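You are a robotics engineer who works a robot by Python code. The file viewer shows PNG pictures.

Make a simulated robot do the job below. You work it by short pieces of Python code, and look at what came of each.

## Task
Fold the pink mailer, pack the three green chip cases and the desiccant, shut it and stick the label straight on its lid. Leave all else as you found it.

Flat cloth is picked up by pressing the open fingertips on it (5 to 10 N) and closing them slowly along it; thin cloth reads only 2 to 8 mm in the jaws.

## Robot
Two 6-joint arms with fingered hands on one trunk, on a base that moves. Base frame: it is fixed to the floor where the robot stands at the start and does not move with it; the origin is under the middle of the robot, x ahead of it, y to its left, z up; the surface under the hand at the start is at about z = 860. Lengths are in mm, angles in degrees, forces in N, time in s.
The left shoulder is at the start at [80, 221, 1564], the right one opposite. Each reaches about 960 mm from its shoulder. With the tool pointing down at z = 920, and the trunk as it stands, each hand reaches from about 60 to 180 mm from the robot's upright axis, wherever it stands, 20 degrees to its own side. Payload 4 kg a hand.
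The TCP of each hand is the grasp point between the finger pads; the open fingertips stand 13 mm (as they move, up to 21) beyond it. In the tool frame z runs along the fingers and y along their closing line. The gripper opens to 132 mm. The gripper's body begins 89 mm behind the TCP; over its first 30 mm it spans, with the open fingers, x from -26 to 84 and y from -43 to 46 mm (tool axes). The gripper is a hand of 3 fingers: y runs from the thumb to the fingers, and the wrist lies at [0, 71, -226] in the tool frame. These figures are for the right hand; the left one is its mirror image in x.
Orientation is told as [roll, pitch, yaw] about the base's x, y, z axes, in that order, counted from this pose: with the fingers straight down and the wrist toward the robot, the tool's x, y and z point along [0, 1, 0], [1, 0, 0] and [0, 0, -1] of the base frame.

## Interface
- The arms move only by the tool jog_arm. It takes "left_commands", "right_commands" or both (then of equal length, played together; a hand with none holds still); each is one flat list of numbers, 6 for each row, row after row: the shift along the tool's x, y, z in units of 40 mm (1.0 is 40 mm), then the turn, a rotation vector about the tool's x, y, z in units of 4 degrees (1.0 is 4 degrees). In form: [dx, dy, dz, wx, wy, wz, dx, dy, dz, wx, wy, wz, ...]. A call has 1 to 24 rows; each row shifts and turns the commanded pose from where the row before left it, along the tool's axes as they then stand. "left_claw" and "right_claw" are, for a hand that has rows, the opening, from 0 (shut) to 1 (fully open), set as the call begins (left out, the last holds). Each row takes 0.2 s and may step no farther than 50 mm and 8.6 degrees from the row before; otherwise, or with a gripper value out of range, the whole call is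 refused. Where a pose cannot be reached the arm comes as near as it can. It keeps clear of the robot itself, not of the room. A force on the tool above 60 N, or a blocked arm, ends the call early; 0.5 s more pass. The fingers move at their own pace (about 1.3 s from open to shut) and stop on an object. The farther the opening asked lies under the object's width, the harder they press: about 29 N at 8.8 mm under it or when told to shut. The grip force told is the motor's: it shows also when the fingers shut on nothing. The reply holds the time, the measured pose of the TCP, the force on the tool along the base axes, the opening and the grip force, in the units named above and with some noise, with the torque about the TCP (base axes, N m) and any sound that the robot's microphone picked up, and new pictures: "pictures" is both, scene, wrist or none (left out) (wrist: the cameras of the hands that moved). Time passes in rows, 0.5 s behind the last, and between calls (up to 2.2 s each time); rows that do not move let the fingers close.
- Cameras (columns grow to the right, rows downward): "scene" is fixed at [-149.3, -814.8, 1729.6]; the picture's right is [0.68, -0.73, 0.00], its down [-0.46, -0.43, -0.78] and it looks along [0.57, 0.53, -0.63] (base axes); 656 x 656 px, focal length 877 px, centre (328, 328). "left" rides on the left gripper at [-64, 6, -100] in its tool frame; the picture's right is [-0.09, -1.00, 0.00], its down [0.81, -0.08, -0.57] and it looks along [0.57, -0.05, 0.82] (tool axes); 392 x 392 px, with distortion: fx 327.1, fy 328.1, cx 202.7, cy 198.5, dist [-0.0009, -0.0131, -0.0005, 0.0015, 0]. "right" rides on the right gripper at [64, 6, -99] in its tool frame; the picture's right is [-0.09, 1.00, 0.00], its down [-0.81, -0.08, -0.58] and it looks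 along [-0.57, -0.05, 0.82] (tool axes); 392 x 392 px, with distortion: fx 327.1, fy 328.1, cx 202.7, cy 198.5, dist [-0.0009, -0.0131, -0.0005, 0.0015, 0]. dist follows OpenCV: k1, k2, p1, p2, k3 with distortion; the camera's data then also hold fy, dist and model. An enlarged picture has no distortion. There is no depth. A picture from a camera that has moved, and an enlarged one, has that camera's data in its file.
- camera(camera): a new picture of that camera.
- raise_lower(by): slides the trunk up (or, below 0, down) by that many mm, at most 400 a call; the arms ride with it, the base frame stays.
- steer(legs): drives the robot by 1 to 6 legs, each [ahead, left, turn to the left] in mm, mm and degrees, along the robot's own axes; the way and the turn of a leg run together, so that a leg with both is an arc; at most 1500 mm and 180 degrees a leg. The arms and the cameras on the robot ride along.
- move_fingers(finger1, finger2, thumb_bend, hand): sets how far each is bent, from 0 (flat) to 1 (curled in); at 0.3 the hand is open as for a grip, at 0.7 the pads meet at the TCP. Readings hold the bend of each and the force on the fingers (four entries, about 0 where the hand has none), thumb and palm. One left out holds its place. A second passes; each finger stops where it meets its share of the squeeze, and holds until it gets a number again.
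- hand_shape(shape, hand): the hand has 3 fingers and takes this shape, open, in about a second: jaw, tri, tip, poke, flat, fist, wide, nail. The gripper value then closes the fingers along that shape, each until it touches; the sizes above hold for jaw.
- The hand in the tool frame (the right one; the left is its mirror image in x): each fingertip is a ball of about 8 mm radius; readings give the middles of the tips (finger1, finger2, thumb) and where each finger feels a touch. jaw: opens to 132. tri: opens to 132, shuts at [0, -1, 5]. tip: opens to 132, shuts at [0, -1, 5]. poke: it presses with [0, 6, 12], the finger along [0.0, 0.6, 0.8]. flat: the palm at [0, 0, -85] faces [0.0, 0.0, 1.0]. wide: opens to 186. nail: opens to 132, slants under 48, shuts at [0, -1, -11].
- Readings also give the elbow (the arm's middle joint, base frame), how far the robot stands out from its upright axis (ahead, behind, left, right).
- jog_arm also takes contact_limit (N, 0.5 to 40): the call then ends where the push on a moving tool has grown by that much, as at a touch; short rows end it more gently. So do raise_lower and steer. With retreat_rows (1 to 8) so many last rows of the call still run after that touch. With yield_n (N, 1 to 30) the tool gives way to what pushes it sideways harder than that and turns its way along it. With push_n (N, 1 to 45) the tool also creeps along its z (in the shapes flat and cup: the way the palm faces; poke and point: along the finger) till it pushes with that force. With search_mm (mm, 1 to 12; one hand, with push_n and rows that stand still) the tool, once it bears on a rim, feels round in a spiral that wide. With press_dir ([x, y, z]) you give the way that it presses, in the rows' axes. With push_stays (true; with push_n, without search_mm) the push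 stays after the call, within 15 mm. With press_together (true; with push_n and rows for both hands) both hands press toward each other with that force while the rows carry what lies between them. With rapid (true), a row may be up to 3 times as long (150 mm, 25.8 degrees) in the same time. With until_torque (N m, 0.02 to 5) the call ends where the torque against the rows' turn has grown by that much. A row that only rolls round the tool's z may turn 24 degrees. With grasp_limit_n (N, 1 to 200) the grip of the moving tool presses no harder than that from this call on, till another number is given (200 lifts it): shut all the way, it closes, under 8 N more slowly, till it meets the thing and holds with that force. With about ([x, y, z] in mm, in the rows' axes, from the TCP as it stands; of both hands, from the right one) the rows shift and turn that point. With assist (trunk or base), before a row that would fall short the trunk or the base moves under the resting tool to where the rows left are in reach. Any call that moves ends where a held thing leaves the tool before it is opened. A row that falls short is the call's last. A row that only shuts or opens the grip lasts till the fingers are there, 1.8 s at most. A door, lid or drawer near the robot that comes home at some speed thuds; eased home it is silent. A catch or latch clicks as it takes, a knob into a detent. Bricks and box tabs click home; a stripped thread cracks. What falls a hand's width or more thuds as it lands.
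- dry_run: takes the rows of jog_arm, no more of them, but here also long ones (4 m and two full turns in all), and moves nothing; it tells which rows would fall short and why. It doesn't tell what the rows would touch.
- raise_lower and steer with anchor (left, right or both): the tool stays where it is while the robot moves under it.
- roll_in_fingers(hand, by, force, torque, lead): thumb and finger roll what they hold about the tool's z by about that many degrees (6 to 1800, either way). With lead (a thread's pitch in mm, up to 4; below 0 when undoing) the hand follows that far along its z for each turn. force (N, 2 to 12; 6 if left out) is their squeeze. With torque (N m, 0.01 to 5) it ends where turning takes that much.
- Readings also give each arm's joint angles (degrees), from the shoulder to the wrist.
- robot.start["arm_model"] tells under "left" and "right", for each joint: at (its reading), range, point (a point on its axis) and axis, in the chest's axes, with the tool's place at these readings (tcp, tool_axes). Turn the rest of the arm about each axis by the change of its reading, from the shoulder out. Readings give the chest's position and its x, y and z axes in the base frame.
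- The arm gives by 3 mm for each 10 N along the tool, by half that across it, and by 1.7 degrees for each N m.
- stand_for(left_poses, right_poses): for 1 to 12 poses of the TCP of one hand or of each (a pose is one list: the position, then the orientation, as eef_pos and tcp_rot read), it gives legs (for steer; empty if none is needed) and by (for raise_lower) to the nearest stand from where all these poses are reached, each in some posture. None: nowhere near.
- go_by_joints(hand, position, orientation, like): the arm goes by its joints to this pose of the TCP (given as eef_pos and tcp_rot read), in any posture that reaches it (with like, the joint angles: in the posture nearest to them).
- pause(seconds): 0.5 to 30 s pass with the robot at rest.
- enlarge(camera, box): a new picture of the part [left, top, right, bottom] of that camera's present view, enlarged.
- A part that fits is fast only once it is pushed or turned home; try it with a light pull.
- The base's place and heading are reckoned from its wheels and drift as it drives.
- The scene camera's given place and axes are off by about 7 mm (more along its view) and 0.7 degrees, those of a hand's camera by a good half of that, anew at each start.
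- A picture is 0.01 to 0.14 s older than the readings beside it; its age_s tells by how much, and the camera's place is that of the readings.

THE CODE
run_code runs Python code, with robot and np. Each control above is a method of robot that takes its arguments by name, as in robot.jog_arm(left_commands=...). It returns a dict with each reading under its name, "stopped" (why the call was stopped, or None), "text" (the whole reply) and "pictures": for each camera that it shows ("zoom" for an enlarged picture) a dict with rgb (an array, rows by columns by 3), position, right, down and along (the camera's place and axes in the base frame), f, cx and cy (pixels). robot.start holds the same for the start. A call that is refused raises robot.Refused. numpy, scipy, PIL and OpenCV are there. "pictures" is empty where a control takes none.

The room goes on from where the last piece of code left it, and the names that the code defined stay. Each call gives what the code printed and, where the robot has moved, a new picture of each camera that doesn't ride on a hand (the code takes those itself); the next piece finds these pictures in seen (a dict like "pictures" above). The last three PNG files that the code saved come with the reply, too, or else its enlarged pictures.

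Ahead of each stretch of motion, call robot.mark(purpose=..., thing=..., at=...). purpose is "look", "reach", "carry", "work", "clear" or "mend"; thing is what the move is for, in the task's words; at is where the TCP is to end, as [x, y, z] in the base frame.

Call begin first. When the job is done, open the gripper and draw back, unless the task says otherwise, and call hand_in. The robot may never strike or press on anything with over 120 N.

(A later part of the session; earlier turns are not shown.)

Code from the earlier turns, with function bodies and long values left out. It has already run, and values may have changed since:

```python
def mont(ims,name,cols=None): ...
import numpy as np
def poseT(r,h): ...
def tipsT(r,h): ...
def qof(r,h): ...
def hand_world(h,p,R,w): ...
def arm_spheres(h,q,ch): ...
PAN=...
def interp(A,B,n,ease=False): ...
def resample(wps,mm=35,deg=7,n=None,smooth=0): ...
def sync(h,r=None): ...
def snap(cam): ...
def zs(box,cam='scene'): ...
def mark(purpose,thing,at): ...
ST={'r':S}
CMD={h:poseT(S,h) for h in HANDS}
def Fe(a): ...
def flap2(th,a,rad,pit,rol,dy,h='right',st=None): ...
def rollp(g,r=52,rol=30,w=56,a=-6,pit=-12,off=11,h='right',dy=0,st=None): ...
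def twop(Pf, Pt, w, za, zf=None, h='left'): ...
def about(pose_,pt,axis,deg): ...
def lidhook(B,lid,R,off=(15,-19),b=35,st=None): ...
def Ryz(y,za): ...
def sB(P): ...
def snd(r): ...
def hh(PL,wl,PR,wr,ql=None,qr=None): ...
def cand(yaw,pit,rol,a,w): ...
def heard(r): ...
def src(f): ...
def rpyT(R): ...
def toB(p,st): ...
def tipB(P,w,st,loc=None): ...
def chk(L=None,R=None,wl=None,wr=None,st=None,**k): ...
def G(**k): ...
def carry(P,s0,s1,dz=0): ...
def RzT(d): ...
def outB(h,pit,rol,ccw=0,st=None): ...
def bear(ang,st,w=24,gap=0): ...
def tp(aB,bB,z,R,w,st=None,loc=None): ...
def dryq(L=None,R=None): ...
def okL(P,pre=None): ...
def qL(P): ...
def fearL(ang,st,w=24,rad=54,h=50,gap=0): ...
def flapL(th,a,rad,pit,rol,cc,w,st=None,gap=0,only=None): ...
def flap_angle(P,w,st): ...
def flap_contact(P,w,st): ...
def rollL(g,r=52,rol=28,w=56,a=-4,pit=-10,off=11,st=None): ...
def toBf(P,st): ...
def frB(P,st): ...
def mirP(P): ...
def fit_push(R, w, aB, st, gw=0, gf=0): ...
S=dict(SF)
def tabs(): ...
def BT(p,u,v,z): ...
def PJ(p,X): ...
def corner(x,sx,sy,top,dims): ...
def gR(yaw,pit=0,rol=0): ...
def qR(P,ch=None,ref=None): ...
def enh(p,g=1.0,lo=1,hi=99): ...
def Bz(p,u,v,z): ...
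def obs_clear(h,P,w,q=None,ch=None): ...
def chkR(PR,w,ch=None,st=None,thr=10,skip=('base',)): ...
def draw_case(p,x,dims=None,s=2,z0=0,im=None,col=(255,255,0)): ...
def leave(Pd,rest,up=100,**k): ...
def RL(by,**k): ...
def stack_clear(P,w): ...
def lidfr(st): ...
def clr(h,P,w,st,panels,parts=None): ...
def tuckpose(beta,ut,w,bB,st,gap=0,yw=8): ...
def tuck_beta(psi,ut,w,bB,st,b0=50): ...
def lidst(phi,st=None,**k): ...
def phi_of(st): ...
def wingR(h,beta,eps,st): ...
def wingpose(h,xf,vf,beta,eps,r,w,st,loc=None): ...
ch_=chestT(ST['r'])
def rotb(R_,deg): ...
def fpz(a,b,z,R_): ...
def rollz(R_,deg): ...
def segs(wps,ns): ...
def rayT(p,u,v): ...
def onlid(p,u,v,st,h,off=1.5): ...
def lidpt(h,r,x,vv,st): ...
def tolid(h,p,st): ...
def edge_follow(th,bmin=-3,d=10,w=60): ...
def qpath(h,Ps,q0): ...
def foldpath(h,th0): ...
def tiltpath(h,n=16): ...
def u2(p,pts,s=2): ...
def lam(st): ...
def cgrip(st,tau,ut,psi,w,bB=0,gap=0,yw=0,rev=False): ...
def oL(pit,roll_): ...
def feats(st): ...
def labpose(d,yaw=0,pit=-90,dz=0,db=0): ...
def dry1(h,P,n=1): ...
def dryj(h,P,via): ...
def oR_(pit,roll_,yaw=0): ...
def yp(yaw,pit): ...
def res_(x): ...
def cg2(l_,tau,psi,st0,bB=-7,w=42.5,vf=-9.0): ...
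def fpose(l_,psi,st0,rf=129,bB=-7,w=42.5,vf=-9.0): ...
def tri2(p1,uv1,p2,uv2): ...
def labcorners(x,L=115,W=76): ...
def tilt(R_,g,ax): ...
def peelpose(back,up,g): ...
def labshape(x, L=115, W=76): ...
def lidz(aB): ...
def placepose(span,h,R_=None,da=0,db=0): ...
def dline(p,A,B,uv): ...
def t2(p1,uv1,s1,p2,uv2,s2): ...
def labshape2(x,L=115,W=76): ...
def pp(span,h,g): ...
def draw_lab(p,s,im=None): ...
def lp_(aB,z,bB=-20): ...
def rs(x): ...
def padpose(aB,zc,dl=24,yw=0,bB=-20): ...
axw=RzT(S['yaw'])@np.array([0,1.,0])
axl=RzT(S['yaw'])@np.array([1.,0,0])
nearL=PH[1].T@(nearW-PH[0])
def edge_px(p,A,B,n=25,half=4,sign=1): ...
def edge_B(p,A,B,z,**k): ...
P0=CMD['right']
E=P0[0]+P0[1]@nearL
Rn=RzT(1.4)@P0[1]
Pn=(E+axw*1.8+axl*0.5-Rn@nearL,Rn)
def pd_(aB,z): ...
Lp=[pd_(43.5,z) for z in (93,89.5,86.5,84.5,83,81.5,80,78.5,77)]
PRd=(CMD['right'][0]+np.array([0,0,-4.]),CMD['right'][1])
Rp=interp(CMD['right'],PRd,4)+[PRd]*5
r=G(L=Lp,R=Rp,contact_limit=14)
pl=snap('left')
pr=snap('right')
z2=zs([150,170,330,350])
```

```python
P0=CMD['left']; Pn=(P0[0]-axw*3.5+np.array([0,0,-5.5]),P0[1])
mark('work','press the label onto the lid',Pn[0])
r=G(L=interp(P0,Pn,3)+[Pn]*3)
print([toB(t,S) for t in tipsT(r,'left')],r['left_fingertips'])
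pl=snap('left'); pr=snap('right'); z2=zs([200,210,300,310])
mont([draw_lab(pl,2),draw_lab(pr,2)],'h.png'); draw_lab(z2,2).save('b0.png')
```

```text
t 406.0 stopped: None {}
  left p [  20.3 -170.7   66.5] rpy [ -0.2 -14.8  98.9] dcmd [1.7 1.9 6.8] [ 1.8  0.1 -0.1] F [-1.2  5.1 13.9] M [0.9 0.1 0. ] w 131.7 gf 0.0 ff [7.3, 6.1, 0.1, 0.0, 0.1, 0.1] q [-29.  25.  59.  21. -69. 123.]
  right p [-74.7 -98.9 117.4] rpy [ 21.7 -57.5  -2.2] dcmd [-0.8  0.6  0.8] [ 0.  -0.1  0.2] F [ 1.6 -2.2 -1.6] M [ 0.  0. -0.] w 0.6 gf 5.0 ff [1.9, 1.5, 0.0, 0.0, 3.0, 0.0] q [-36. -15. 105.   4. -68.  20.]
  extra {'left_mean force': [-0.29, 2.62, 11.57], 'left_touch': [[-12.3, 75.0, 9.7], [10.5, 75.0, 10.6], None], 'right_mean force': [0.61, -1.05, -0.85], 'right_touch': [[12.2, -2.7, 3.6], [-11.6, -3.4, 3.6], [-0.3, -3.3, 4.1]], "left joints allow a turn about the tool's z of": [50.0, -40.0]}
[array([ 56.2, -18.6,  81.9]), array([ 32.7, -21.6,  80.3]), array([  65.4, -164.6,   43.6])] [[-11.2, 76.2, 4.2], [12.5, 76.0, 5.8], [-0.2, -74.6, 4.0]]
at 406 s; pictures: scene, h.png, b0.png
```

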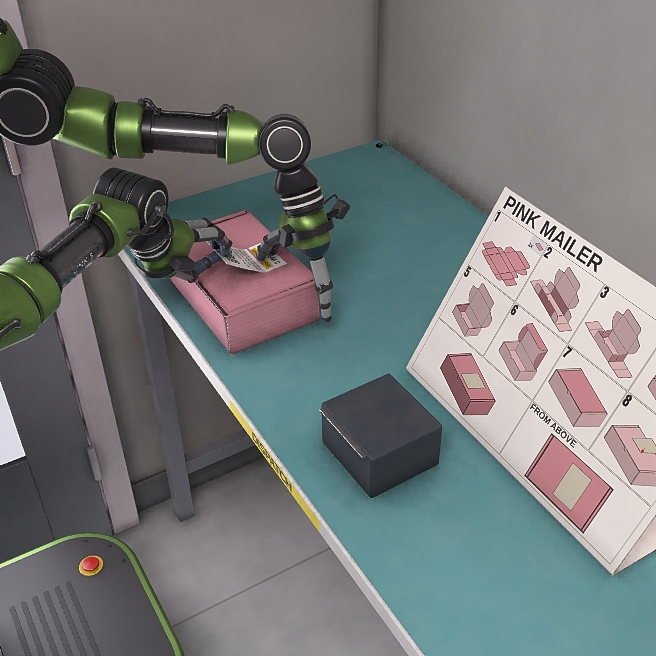

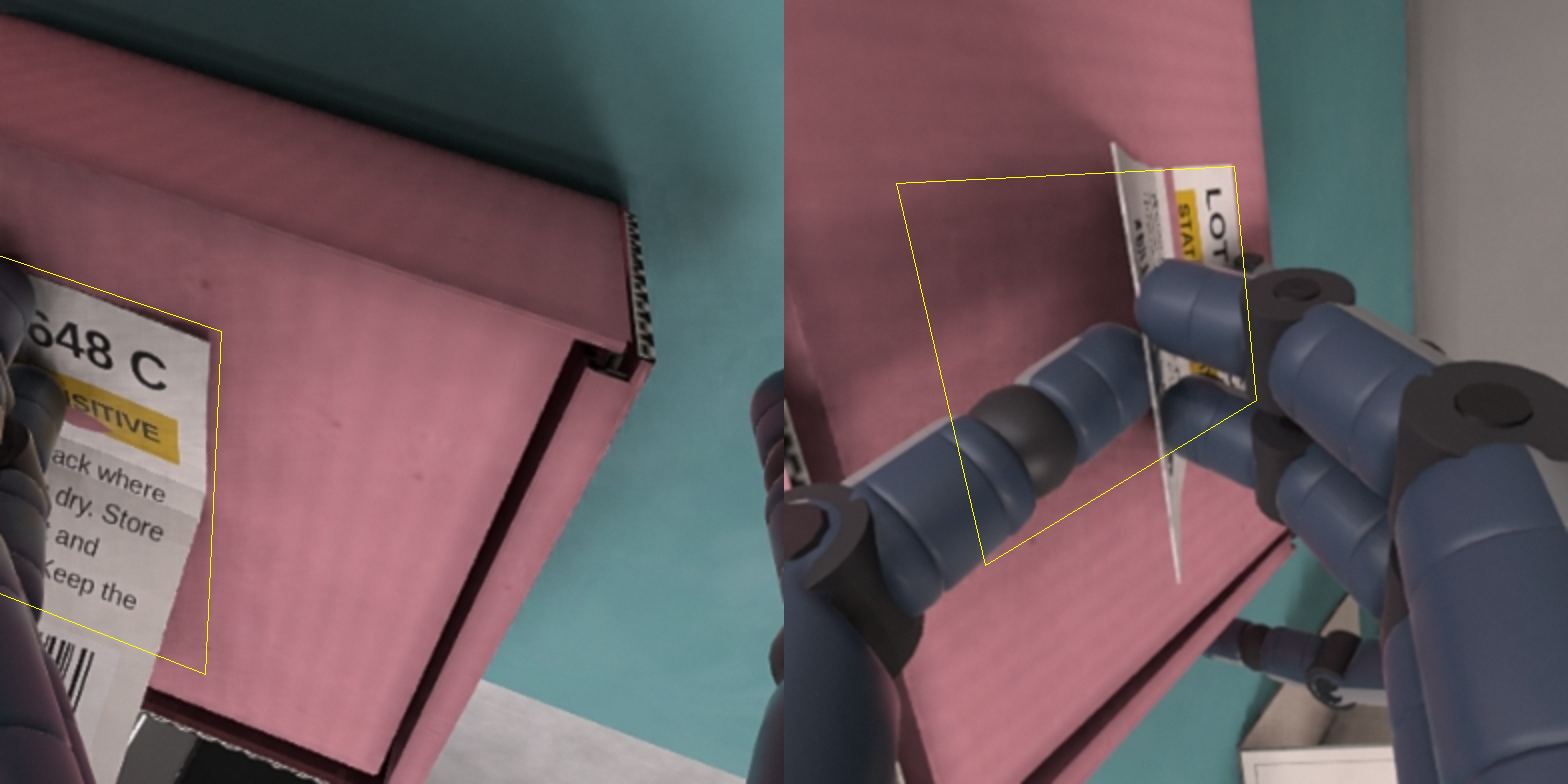

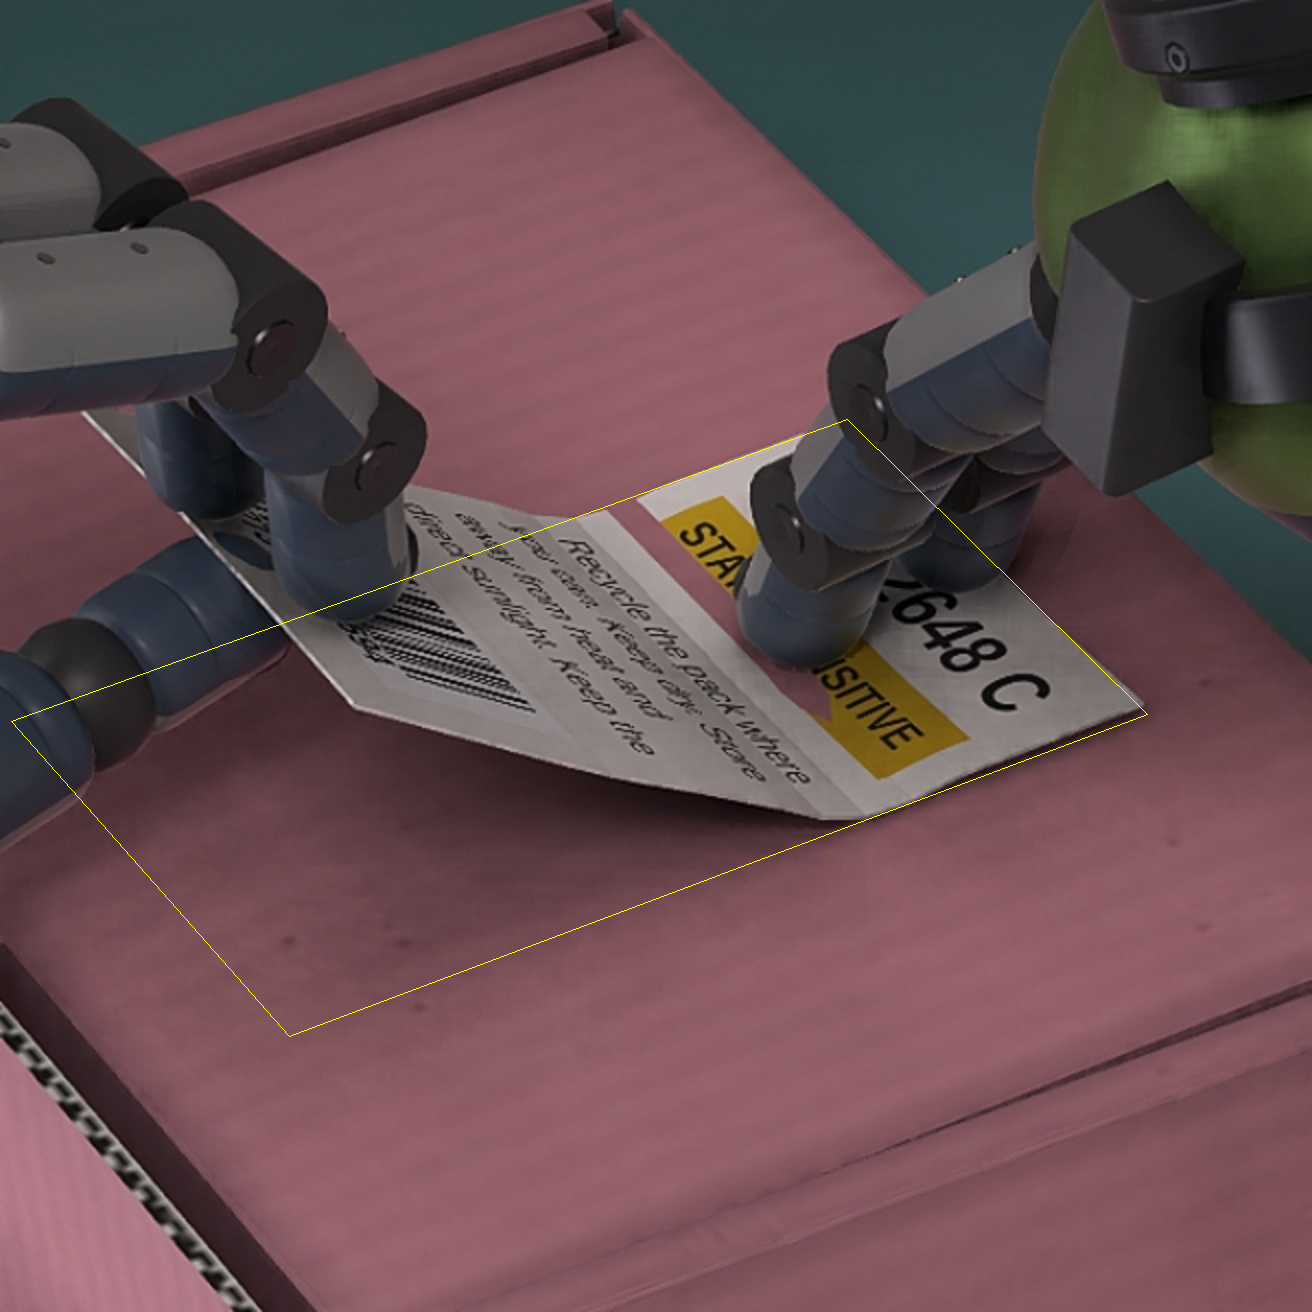

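```python
sync('right'); P0=CMD['right']
Rp=[(P0[0]+np.array([0,0,0.8*min(i,2)])-axl*d,P0[1]) for i,d in enumerate((0,0,1.5,3.5,6,8.5,11,14,14,14))]
print(clr('right',Rp[-1],14,S,['lid','F']))
mark('clear','label',Rp[-1][0])
r=G(R=Rp,wr=14,contact_limit=7)
pl=snap('left'); pr=snap('right'); z2=zs([200,210,300,310])
mont([draw_lab(pl,2),draw_lab(pr,2)],'h.png'); draw_lab(z2,2).save('b0.png')
```

```text
('th', 14.9)
STOPPED stopped in row 7 (right hand): the force on the tool changed by as much as was asked; the commanded pose now lies on the row's line, as far along as the tool got
t 408.6 stopped: stopped in row 7 (right hand): the force on the tool changed by as much as was asked; the commanded pose now lies on the row's line, as far along as the tool got {}
  left p [  20.7 -169.8   69.3] rpy [ -0.2 -16.   99.3] dcmd [2.  2.7 9.6] [3.  0.3 0.3] F [-1.2  4.1  9.5] M [0.6 0.  0.1] w 131.7 gf 0.1 ff [5.2, 3.9, 0.0, 0.0, 0.0, 0.0] q [-30.  26.  59.  19. -70. 124.]
  right p [-77.9 -97.9 119.4] rpy [ 21.6 -57.9  -2.2] dcmd [10.8  1.2  0.4] [-0.1 -0.4 -0.1] F [ 0.9  1.8 -0.7] M [0. 0. 0.] w 15.5 gf 0.1 ff [0.0, 0.0, 0.0, 0.0, 0.4, 0.0] q [-36. -15. 106.   4. -68.  21.]
  extra {'left_touch': [[-11.7, 66.4, 12.0], [10.4, 66.2, 12.8], None], 'right_touch': [None, None, [0.0, -9.7, 2.6]], "right joints allow a turn about the tool's z of": [130.0, -200.0], 'stopped in row 7 (right hand)': "the force on the tool changed by as much as was asked; the commanded pose now lies on the row's line, as far along as the tool got"}
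HEARD ["stopped in row 7 (right hand): the force on the tool changed by as much as was asked; the commanded pose now lies on the row's line, as far along as the tool got"]
at 409 s; pictures: scene, h.png, b0.png
```

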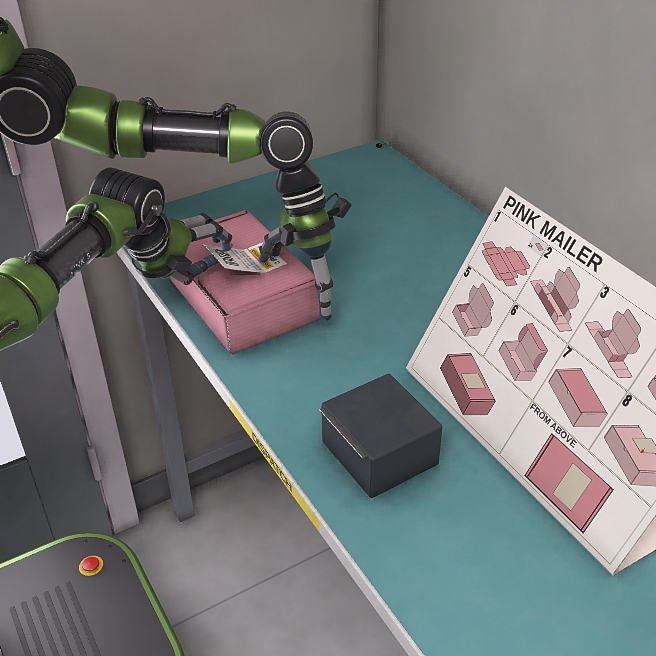

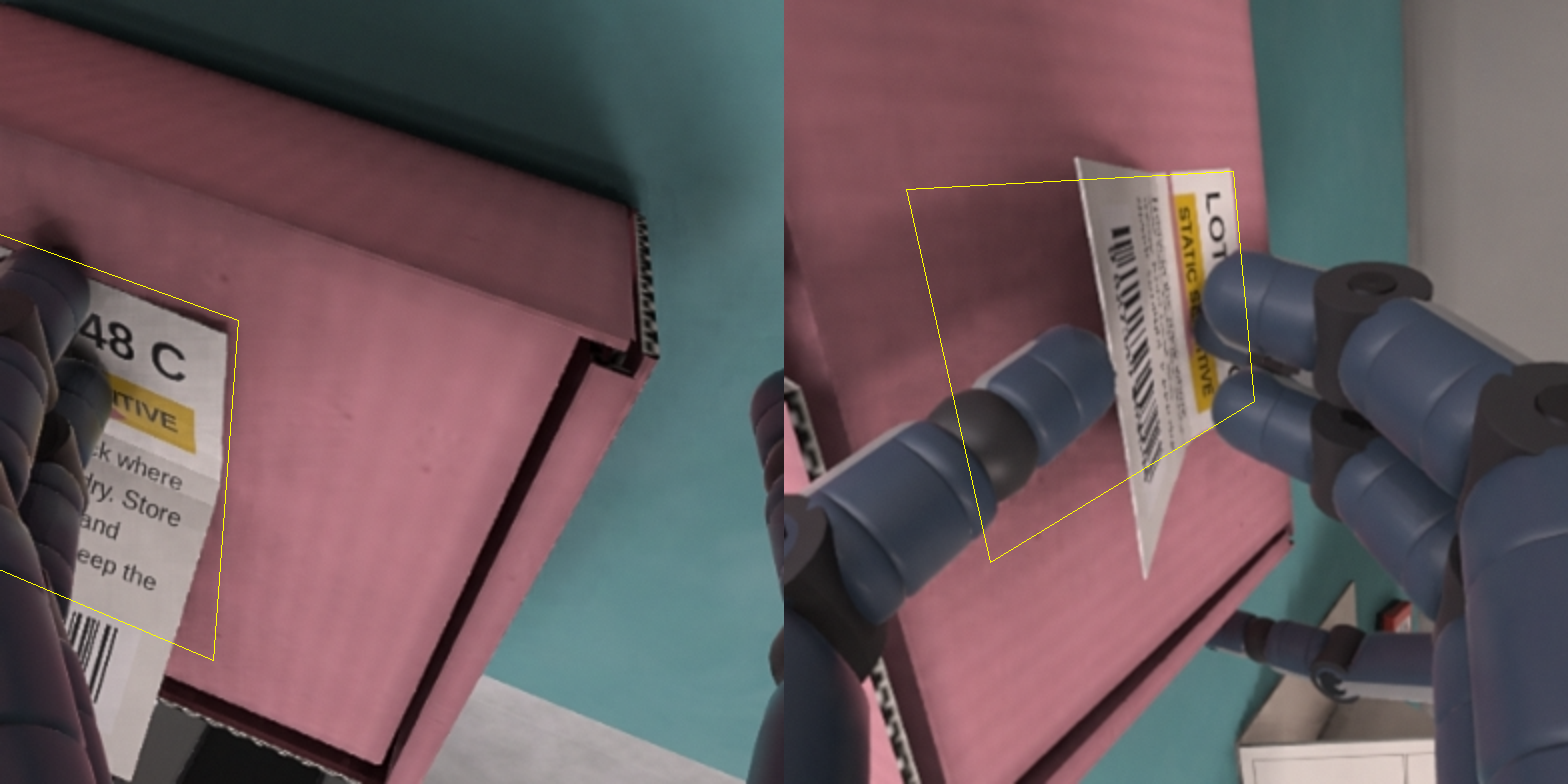

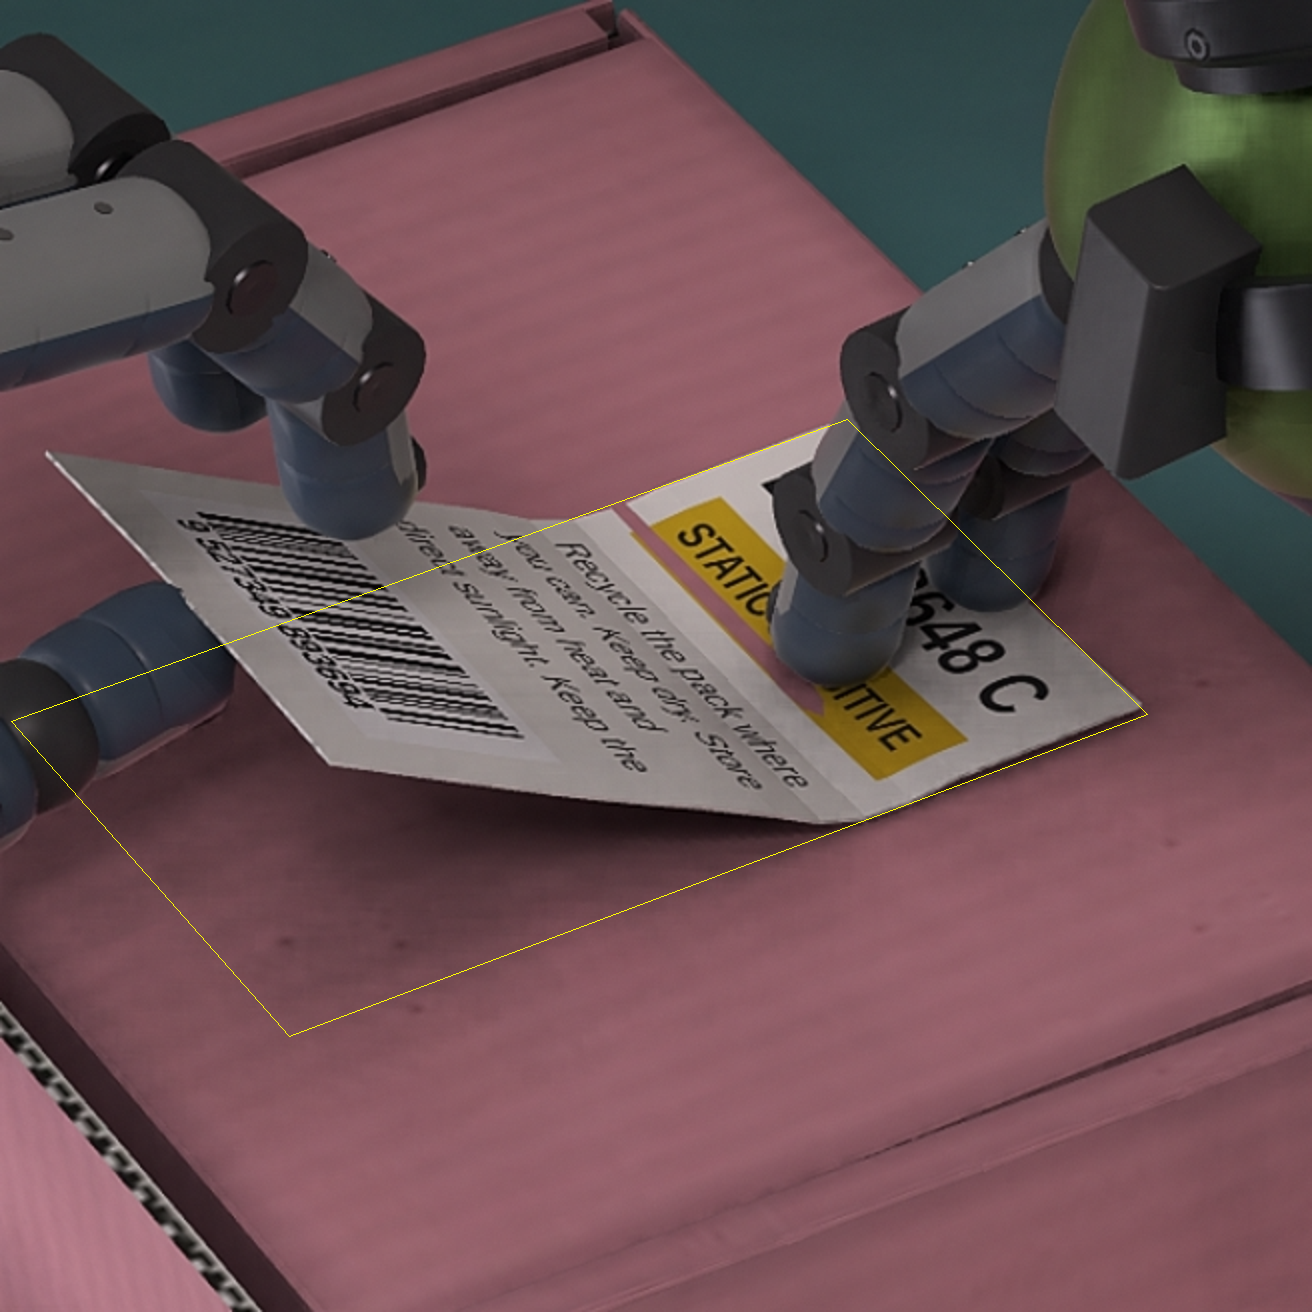

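```python
sync('right'); P0=CMD['right']
Rp=[(P0[0]-axl*d+np.array([0,0,0.15*d]),P0[1]) for d in (2,4.5,7.5,11,15,20)]
mark('clear','label',Rp[-1][0])
r=G(R=Rp,contact_limit=8)
pl=snap('left'); pr=snap('right'); z2=zs([200,210,300,310])
mont([draw_lab(pl,2),draw_lab(pr,2)],'h.png'); draw_lab(z2,2).save('b0.png')
```

```text
t 410.4 stopped: None {}
  left p [  19.9 -171.2   68.6] rpy [ -0.3 -15.4  99.2] dcmd [1.2 1.3 8.9] [2.4 0.1 0.2] F [-0.5 -1.1  4.6] M [ 0.3 -0.   0.1] w 131.5 gf 0.0 ff [3.7, 0.0, 0.1, 0.0, 0.1, 0.0] q [-29.  26.  59.  20. -69. 124.]
  right p [ -97.1 -100.5  121.6] rpy [ 21.5 -57.6  -2.3] dcmd [ 0.9 -2.2 -0.8] [-0.   0.3 -0.2] F [-0.5  0.6  0. ] M [0. 0. 0.] w 13.5 gf 0.0 ff [0.0, 0.0, 0.1, 0.0, 0.0, 0.0] q [-39. -18. 108.   3. -68.  24.]
  extra {'left_touch': [[-12.6, 71.2, 11.6], None, None], "right joints allow a turn about the tool's z of": [130.0, -210.0]}
at 410 s; pictures: scene, h.png, b0.png
```

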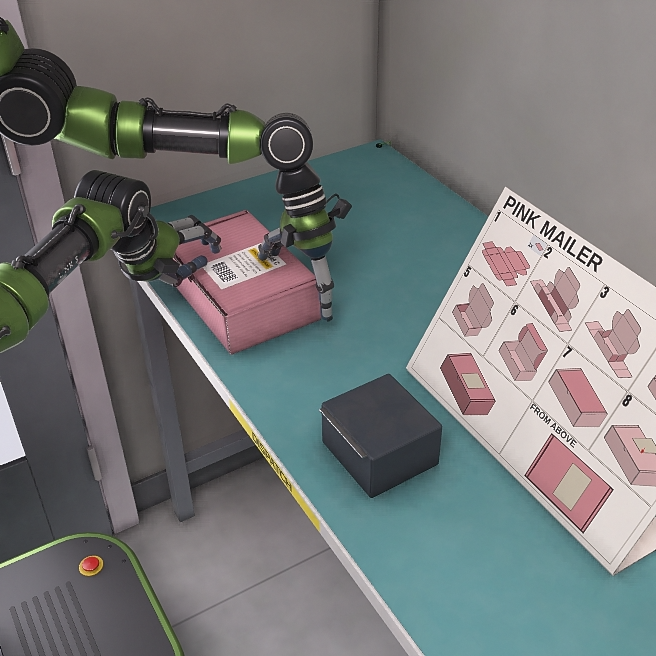

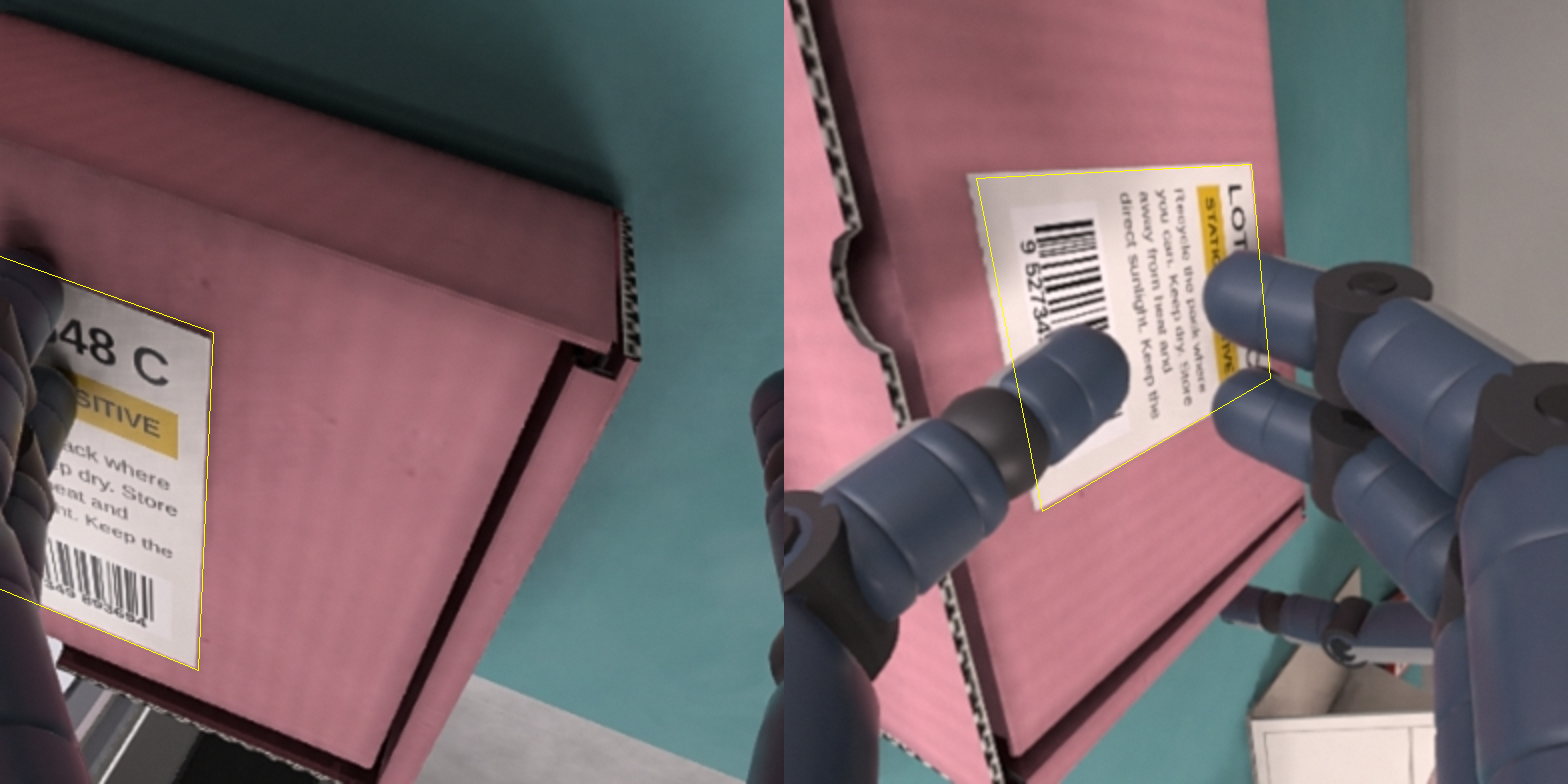

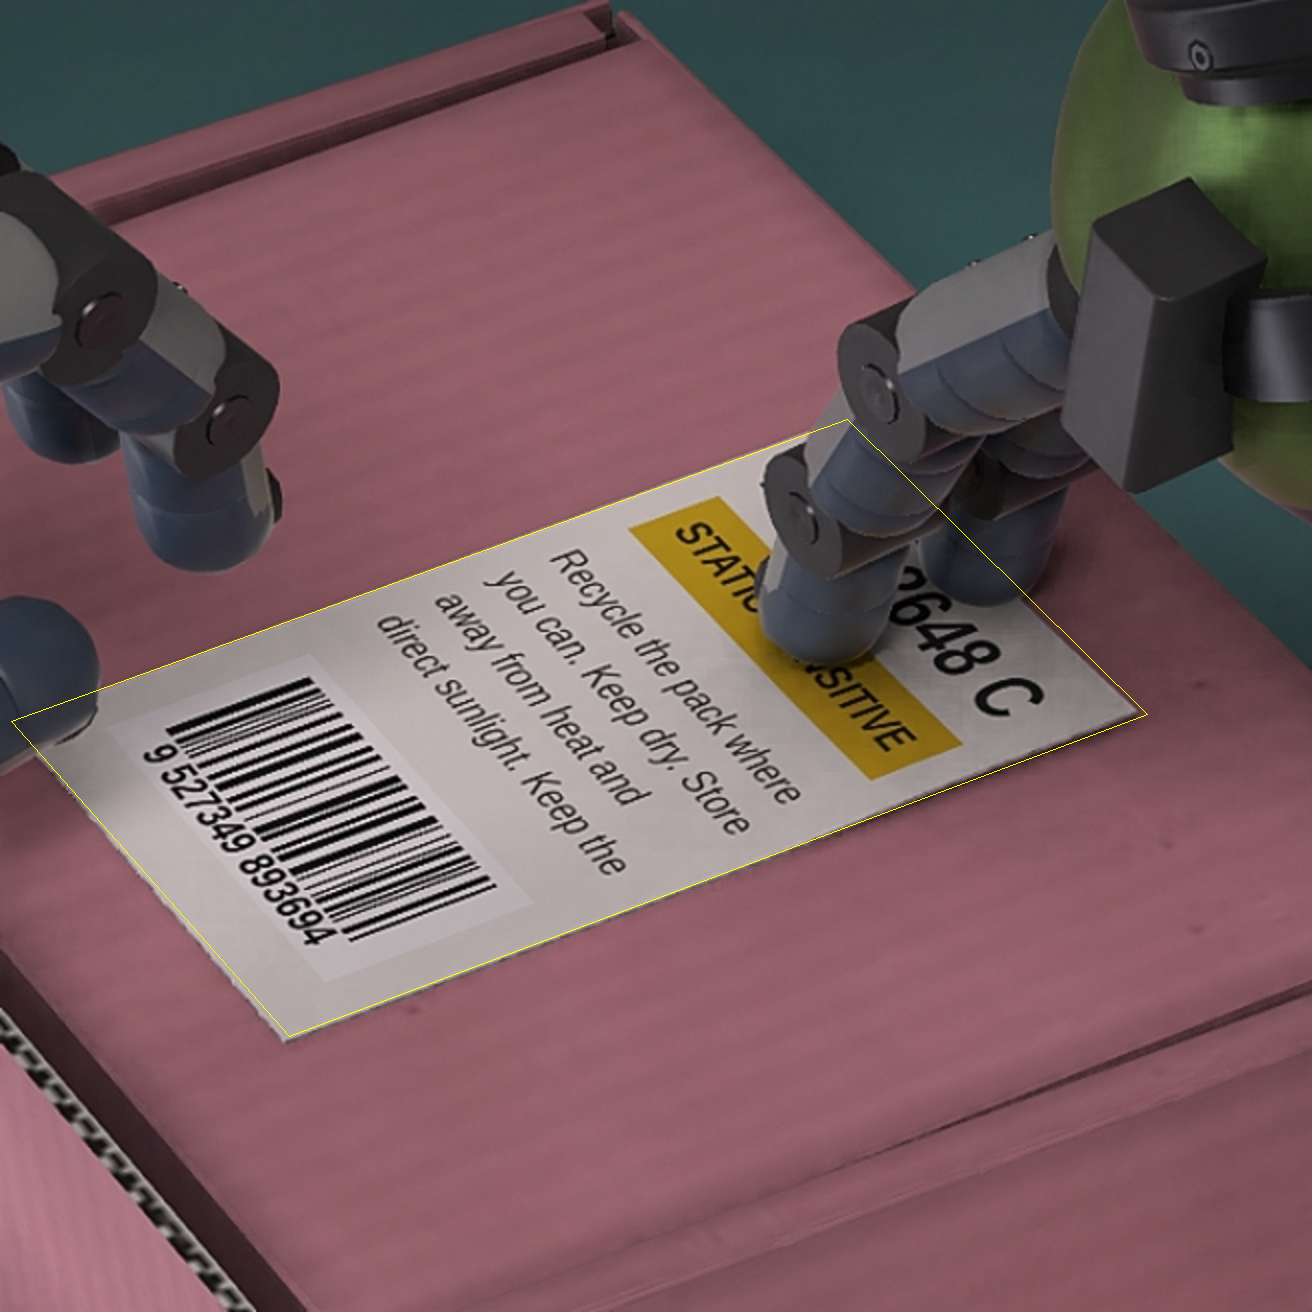

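```python
import inspect
r=ST['r']
PLn=poseT(r,'left'); PRn=poseT(r,'right')
print(PLn[0],PRn[0])
qLn=qof(r,'left'); qRn=qof(r,'right')
W1=(np.array([-135,-125,145.]),yp(18,-55)); W2=(np.array([-170,-250,185.]),yp(12,-50))
Rp=resample([CMD['right'],W1,W2],mm=35,deg=7)
print(len(Rp)); print(dryq(R=Rp))
qs=qpath('right',Rp,qRn)
for P,q in zip(Rp,qs):
    print(P[0].round(0),np.round(q,0),hh(PLn,132,P,60,qLn,q),obs_clear('right',P,60) if 0 else '')
# left targets
for aB in (42,2,-37):
    for z in (93,72):
        P=pd_(aB,z); ql=qpath('left',[P],qLn)[0]
        print(aB,z,P[0].round(1),np.round(ql,0),hh(P,132,W2,60,ql,qs[-1]),clr('left',P,132,S,list(PAN.keys()),['th']) )
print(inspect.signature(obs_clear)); print(list(PAN.keys()))
p=snap('scene'); z_=zs([150,170,330,350])
```

```text
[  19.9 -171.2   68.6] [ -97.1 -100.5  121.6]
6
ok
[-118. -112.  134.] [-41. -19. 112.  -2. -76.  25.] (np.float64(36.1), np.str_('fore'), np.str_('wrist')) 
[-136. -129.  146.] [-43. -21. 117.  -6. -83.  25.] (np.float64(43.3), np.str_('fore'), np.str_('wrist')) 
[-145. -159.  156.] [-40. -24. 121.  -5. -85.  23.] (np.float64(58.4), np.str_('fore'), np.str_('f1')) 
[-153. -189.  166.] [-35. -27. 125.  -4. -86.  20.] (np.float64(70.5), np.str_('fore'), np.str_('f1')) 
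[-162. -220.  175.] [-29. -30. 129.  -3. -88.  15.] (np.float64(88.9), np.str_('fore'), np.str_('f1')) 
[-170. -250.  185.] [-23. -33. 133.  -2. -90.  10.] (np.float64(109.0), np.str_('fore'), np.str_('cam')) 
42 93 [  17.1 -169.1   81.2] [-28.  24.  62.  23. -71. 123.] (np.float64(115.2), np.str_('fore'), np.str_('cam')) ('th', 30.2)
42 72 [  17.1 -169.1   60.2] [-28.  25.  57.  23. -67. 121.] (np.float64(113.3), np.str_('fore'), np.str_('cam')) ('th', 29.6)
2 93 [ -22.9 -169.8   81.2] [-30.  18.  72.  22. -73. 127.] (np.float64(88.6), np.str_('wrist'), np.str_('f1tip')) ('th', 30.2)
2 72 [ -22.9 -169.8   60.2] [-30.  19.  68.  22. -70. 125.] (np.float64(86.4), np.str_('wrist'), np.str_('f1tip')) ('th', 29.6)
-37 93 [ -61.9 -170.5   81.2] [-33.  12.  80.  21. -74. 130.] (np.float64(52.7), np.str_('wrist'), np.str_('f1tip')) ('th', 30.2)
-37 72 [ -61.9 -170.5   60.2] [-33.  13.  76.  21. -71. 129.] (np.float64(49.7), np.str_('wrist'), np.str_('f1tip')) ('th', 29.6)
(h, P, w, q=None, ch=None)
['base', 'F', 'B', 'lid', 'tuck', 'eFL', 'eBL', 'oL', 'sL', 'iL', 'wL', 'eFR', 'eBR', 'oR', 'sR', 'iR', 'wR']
at 410 s; pictures: scene, 1094_zoom.png
```

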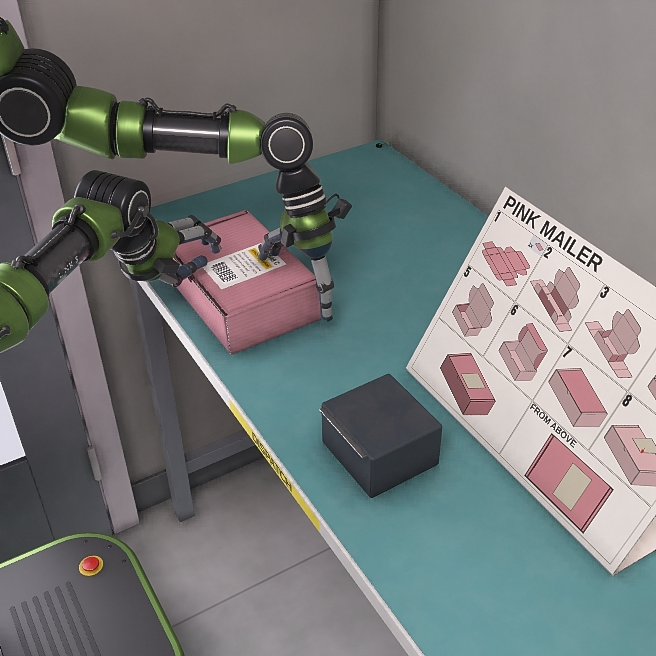

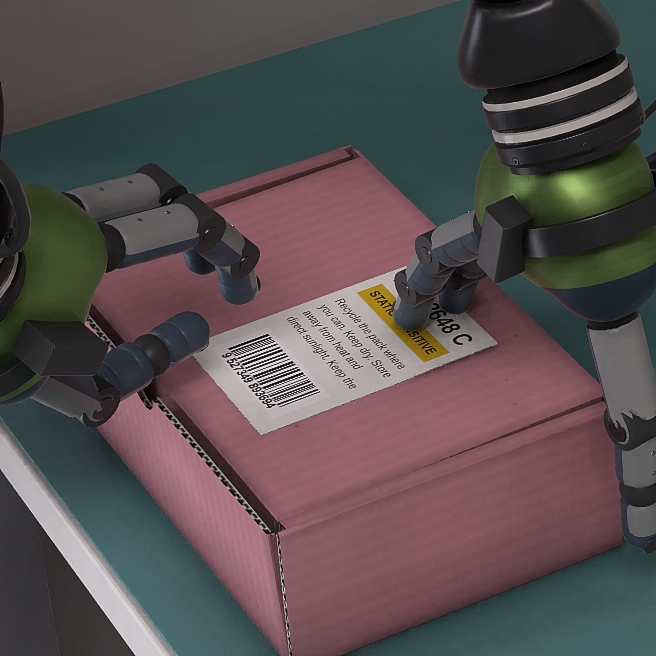

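```python
sync('left')
W1=(np.array([-135,-125,145.]),yp(18,-55)); W2=(np.array([-175,-305,190.]),yp(8,-50))
Rp=resample([CMD['right'],W1,W2],n=9)
L0=CMD['left']
Lp=[L0,L0]+segs([L0,pd_(42,93),pd_(2,93),pd_(2,84)],[2,3,2])
print(len(Rp),len(Lp),dryq(L=Lp,R=Rp))
qr=qpath('right',Rp,qRn); ql=qpath('left',Lp,qLn)
for a,b,qa,qb in zip(Lp,Rp,ql,qr):
    print(a[0].round(0),b[0].round(0),np.round(qb,0),hh(a,132,b,132,qa,qb)[0],clr('left',a,132,S,list(PAN.keys()),['th']))
P=pd_(-37,72); print(hh(P,132,W2,132,qpath('left',[P],qLn)[0],qr[-1]))
print(obs_clear('right',W2,132))
```

```text
9 9 ok
[  20. -171.   69.] [-115. -110.  133.] [-41. -19. 112.  -1. -75.  24.] 37.1 ('th', 31.6)
[  20. -171.   69.] [-131. -122.  143.] [-43. -20. 116.  -5. -81.  26.] 40.8 ('th', 31.6)
[  18. -170.   75.] [-140. -146.  150.] [-41. -23. 119.  -6. -83.  24.] 54.3 ('th', 30.9)
[  17. -169.   81.] [-146. -172.  157.] [-38. -26. 122.  -5. -84.  22.] 65.2 ('th', 30.2)
[   4. -169.   81.] [-151. -199.  163.] [-33. -28. 125.  -4. -85.  19.] 64.7 ('th', 30.2)
[ -10. -170.   81.] [-157. -225.  170.] [-28. -31. 128.  -3. -86.  15.] 61.4 ('th', 30.2)
[ -23. -170.   81.] [-163. -252.  177.] [-22. -33. 131.  -2. -87.  11.] 59.1 ('th', 30.2)
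[ -23. -170.   77.] [-169. -278.  183.] [-15. -35. 133.  -1. -88.   5.] 76.0 ('th', 30.2)
[ -23. -170.   72.] [-175. -305.  190.] [ -7. -36. 135.   0. -89.  -1.] 97.4 ('th', 30.2)
(np.float64(73.0), np.str_('wrist'), np.str_('f1tip'))
{}
at 410 s; pictures: scene
```

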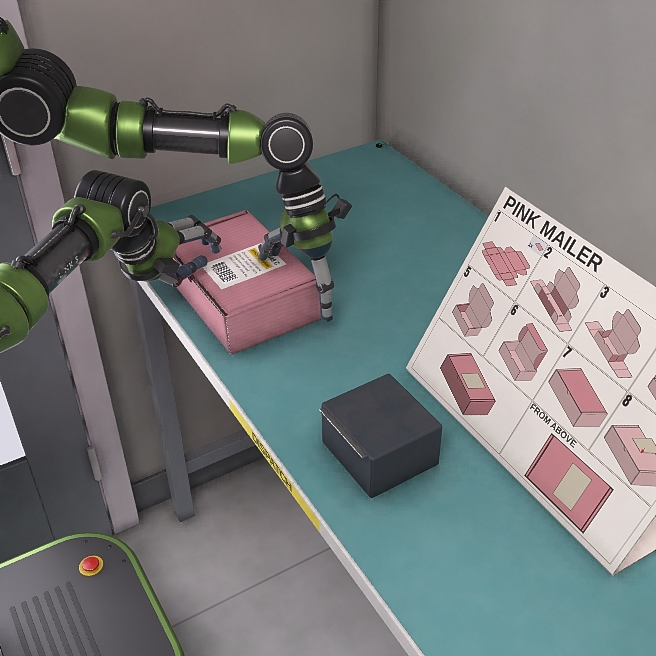

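```python
from PIL import Image, ImageDraw
def ghost(p,items,name):
    im=Image.fromarray(p['rgb']).copy(); d=ImageDraw.Draw(im)
    for h,P,w,col in items:
        A,N=hand_world(h,*P,w)
        q=qpath(h,[P],qof(ST['r'],h))[0]; a_,n_=arm_spheres(h,q,ch_)
        for s_ in np.r_[A,a_]:
            u,v=PJ(p,s_[:3]); u2,v2=PJ(p,s_[:3]+np.array([0,0,s_[3]])); rr=np.hypot(u2-u,v2-v)*1.25
            d.ellipse([u-rr,v-rr,u+rr,v+rr],outline=col)
    im.save(name)
p=seen['scene']
W2b=(np.array([-200,-330,150.]),yp(8,-55))
ghost(p,[('right',W2,132,(255,255,0)),('right',W2b,132,(0,255,255))],'g.png')
print(dryq(R=resample([CMD['right'],W1,W2b],n=9)),qpath('right',[W1,W2b],qRn).round(0))
```

```text
ok [[-44. -20. 116.  -6. -83.  26.]
 [  4. -43. 129.   3. -72. -13.]]
at 410 s; pictures: scene, g.png
```

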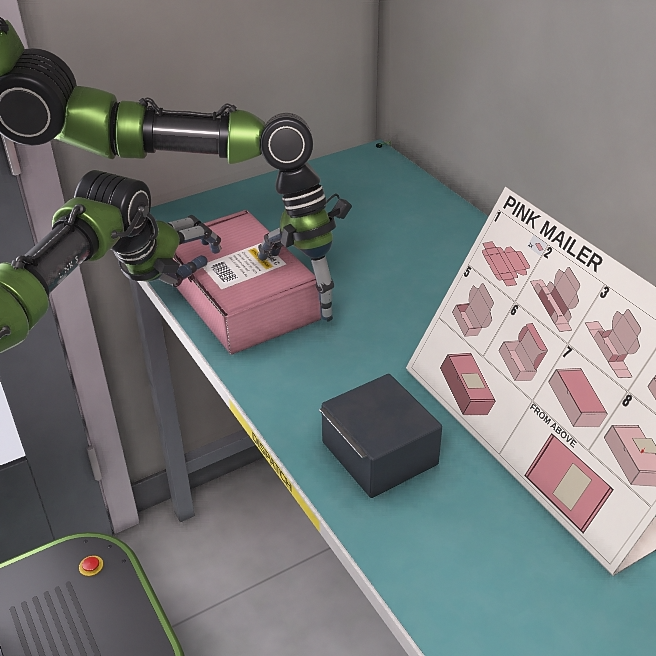

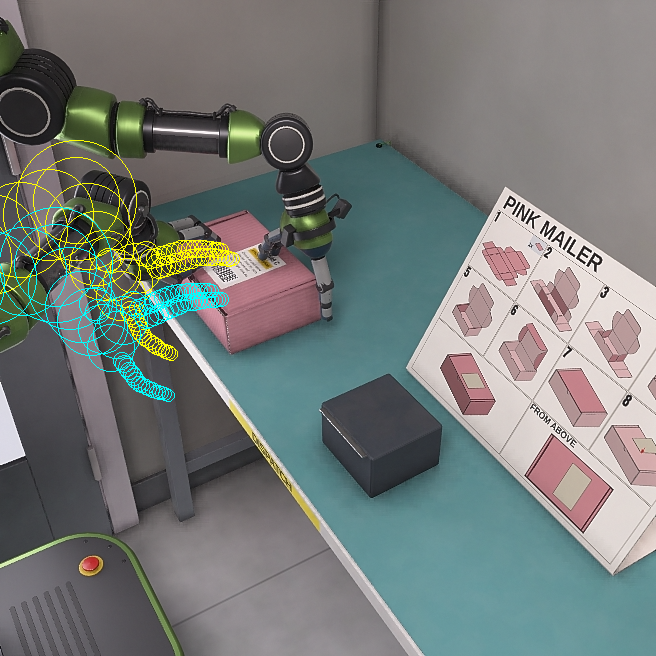

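```python
W2=(np.array([-195,-315,143.]),yp(10,-55))
Rp=resample([CMD['right'],W1,W2],n=11)
L0=CMD['left']
Lp=[L0,L0]+segs([L0,pd_(42,93),pd_(2,93),pd_(2,82),pd_(2,71.5)],[2,3,2,2])
print(len(Rp),len(Lp)); d_=dryq(L=Lp,R=Rp); print(d_)
qr=qpath('right',Rp,qRn); ql=qpath('left',Lp,qLn)
m=min(hh(a,132,b,132,qa,qb)[0] for a,b,qa,qb in zip(Lp,Rp,ql,qr)); print(m,qr[-1].round(0),obs_clear('right',W2,132))
if d_=='ok' and m>25:
    mark('work','label: press its middle onto the lid (right hand draws back)',pd_(2,71.5)[0])
    r=G(L=Lp,R=Rp,wr=132)
    print(r['left_force'],r['left_finger forces'],r['left_touch'],[toB(t,S).round(1) for t in tipsT(r,'left')])
    z_=zs([150,170,330,350])
```

```text
11 11
ok
36.8 [ -1. -42. 127.   3. -71. -10.] {}
t 414.2 stopped: None {}
  left p [ -21.  -168.3   64.7] rpy [ -0.3 -14.6  99.2] dcmd [1.9 1.5 5. ] [ 1.6 -0.   0.2] F [-0.8 -0.9 14.5] M [1.1 0.1 0. ] w 131.6 gf 0.0 ff [9.0, 6.5, 0.1, 0.0, 0.1, 0.0] q [-31.  19.  69.  20. -71. 127.]
  right p [-193.7 -315.9  144.2] rpy [  0.2 -54.8   9.6] dcmd [ 1.3 -0.9  1.2] [ 0.1  0.2 -0.2] F [-0.2  0.3 -0.5] M [0. 0. 0.] w 131.7 gf 0.1 ff [0.1, 0.0, 0.0, 0.0, 0.0, 0.0] q [ -1. -42. 128.   3. -71. -10.]
  extra {'left_touch': [[-11.7, 74.5, 8.9], [11.5, 74.3, 9.8], None], "left joints allow a turn about the tool's z of": [80.0, -40.0], "right joints allow a turn about the tool's z of": [20.0, -150.0]}
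[-1.0, -0.6, 14.5] [9.0, 6.5, 0.1, 0.0, 0.1, 0.0] [[-11.7, 74.5, 8.9], [11.5, 74.3, 9.8], None] [array([ 14.9, -15.4,  79.3]), array([ -8.7, -19.4,  80.4]), array([  24.5, -161.5,   42. ])]
at 414 s; pictures: scene, 1102_zoom.png
```

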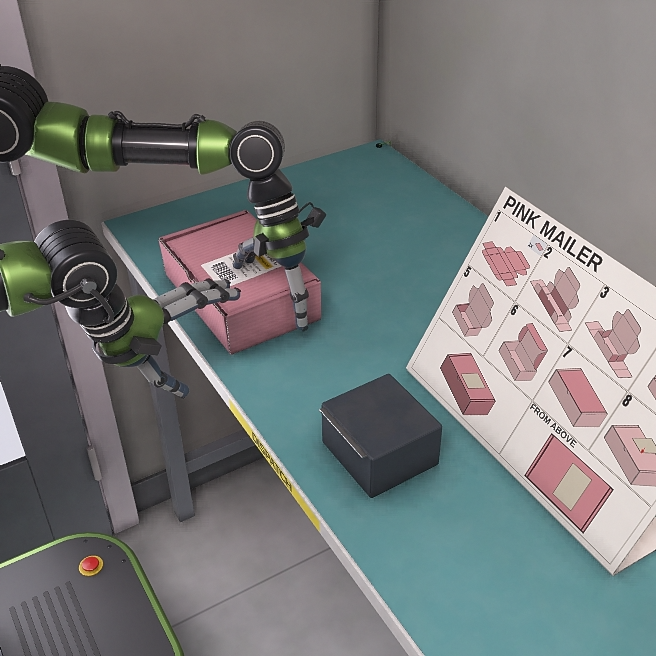

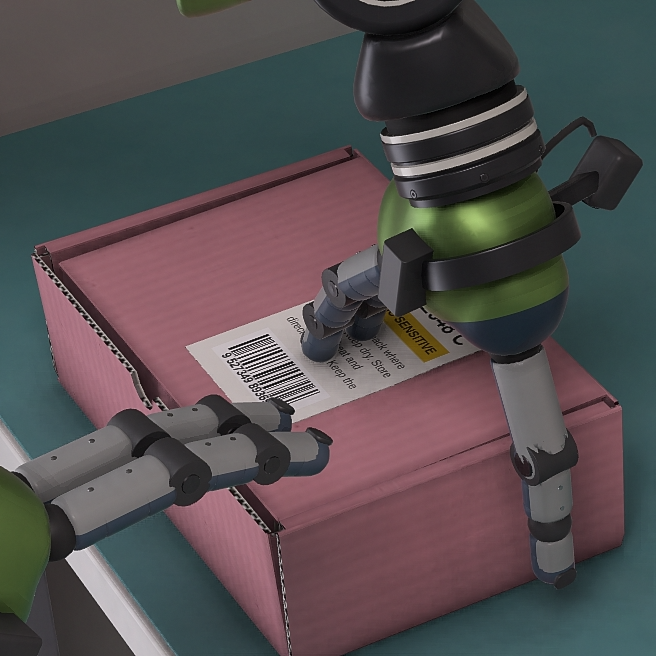

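```python
L0=CMD['left']
Lp=[L0]+segs([L0,pd_(2,92),pd_(-38,92),pd_(-38,81),pd_(-38,70.5)],[2,3,2,2])
d_=dryq(L=Lp); print(d_)
PRn=poseT(r,'right'); ql=qpath('left',Lp,qof(r,'left'))
m=min(hh(a,132,PRn,132,qa,qof(r,'right'))[0] for a,qa in zip(Lp,ql)); print(m)
if d_=='ok' and m>25:
    mark('work','label: press its near part onto the lid',pd_(-38,70.5)[0])
    r=G(L=Lp)
    print(r['left_force'],r['left_finger forces'],r['left_touch'],[toB(t,S).round(1) for t in tipsT(r,'left')])
    z_=zs([150,170,330,350])
```

```text
ok
89.9
t 416.8 stopped: None {}
  left p [ -61.9 -172.3   63.8] rpy [ -0.3 -13.9  99.2] dcmd [ 1.  -1.8  5.1] [ 0.9 -0.1  0.2] F [-0.  -3.2 12. ] M [0.9 0.1 0. ] w 130.9 gf 0.0 ff [6.8, 5.2, 0.1, 0.0, 0.1, 0.1] q [-34.  12.  77.  20. -72. 130.]
  right p [-193.2 -316.3  143.9] rpy [  0.3 -54.8   9.6] dcmd [ 1.8 -1.3  0.9] [ 0.1  0.2 -0.1] F [-0.7  0.1 -0.4] M [-0. -0.  0.] w 131.7 gf 0.0 ff [0.0, 0.0, 0.0, 0.1, 0.0, 0.1] q [ -1. -42. 128.   3. -71. -10.]
  extra {'left_touch': [[-12.1, 76.1, 9.3], [10.7, 76.6, 9.1], None], "left joints allow a turn about the tool's z of": [310.0, -30.0]}
[-0.9, -3.1, 12.0] [6.8, 5.2, 0.1, 0.0, 0.1, 0.1] [[-12.1, 76.1, 9.3], [10.7, 76.6, 9.1], None] [array([-25.7, -17.4,  79.7]), array([-50.1, -21.5,  78.3]), array([ -16.4, -165. ,   42. ])]
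at 417 s; pictures: scene, 1106_zoom.png
```

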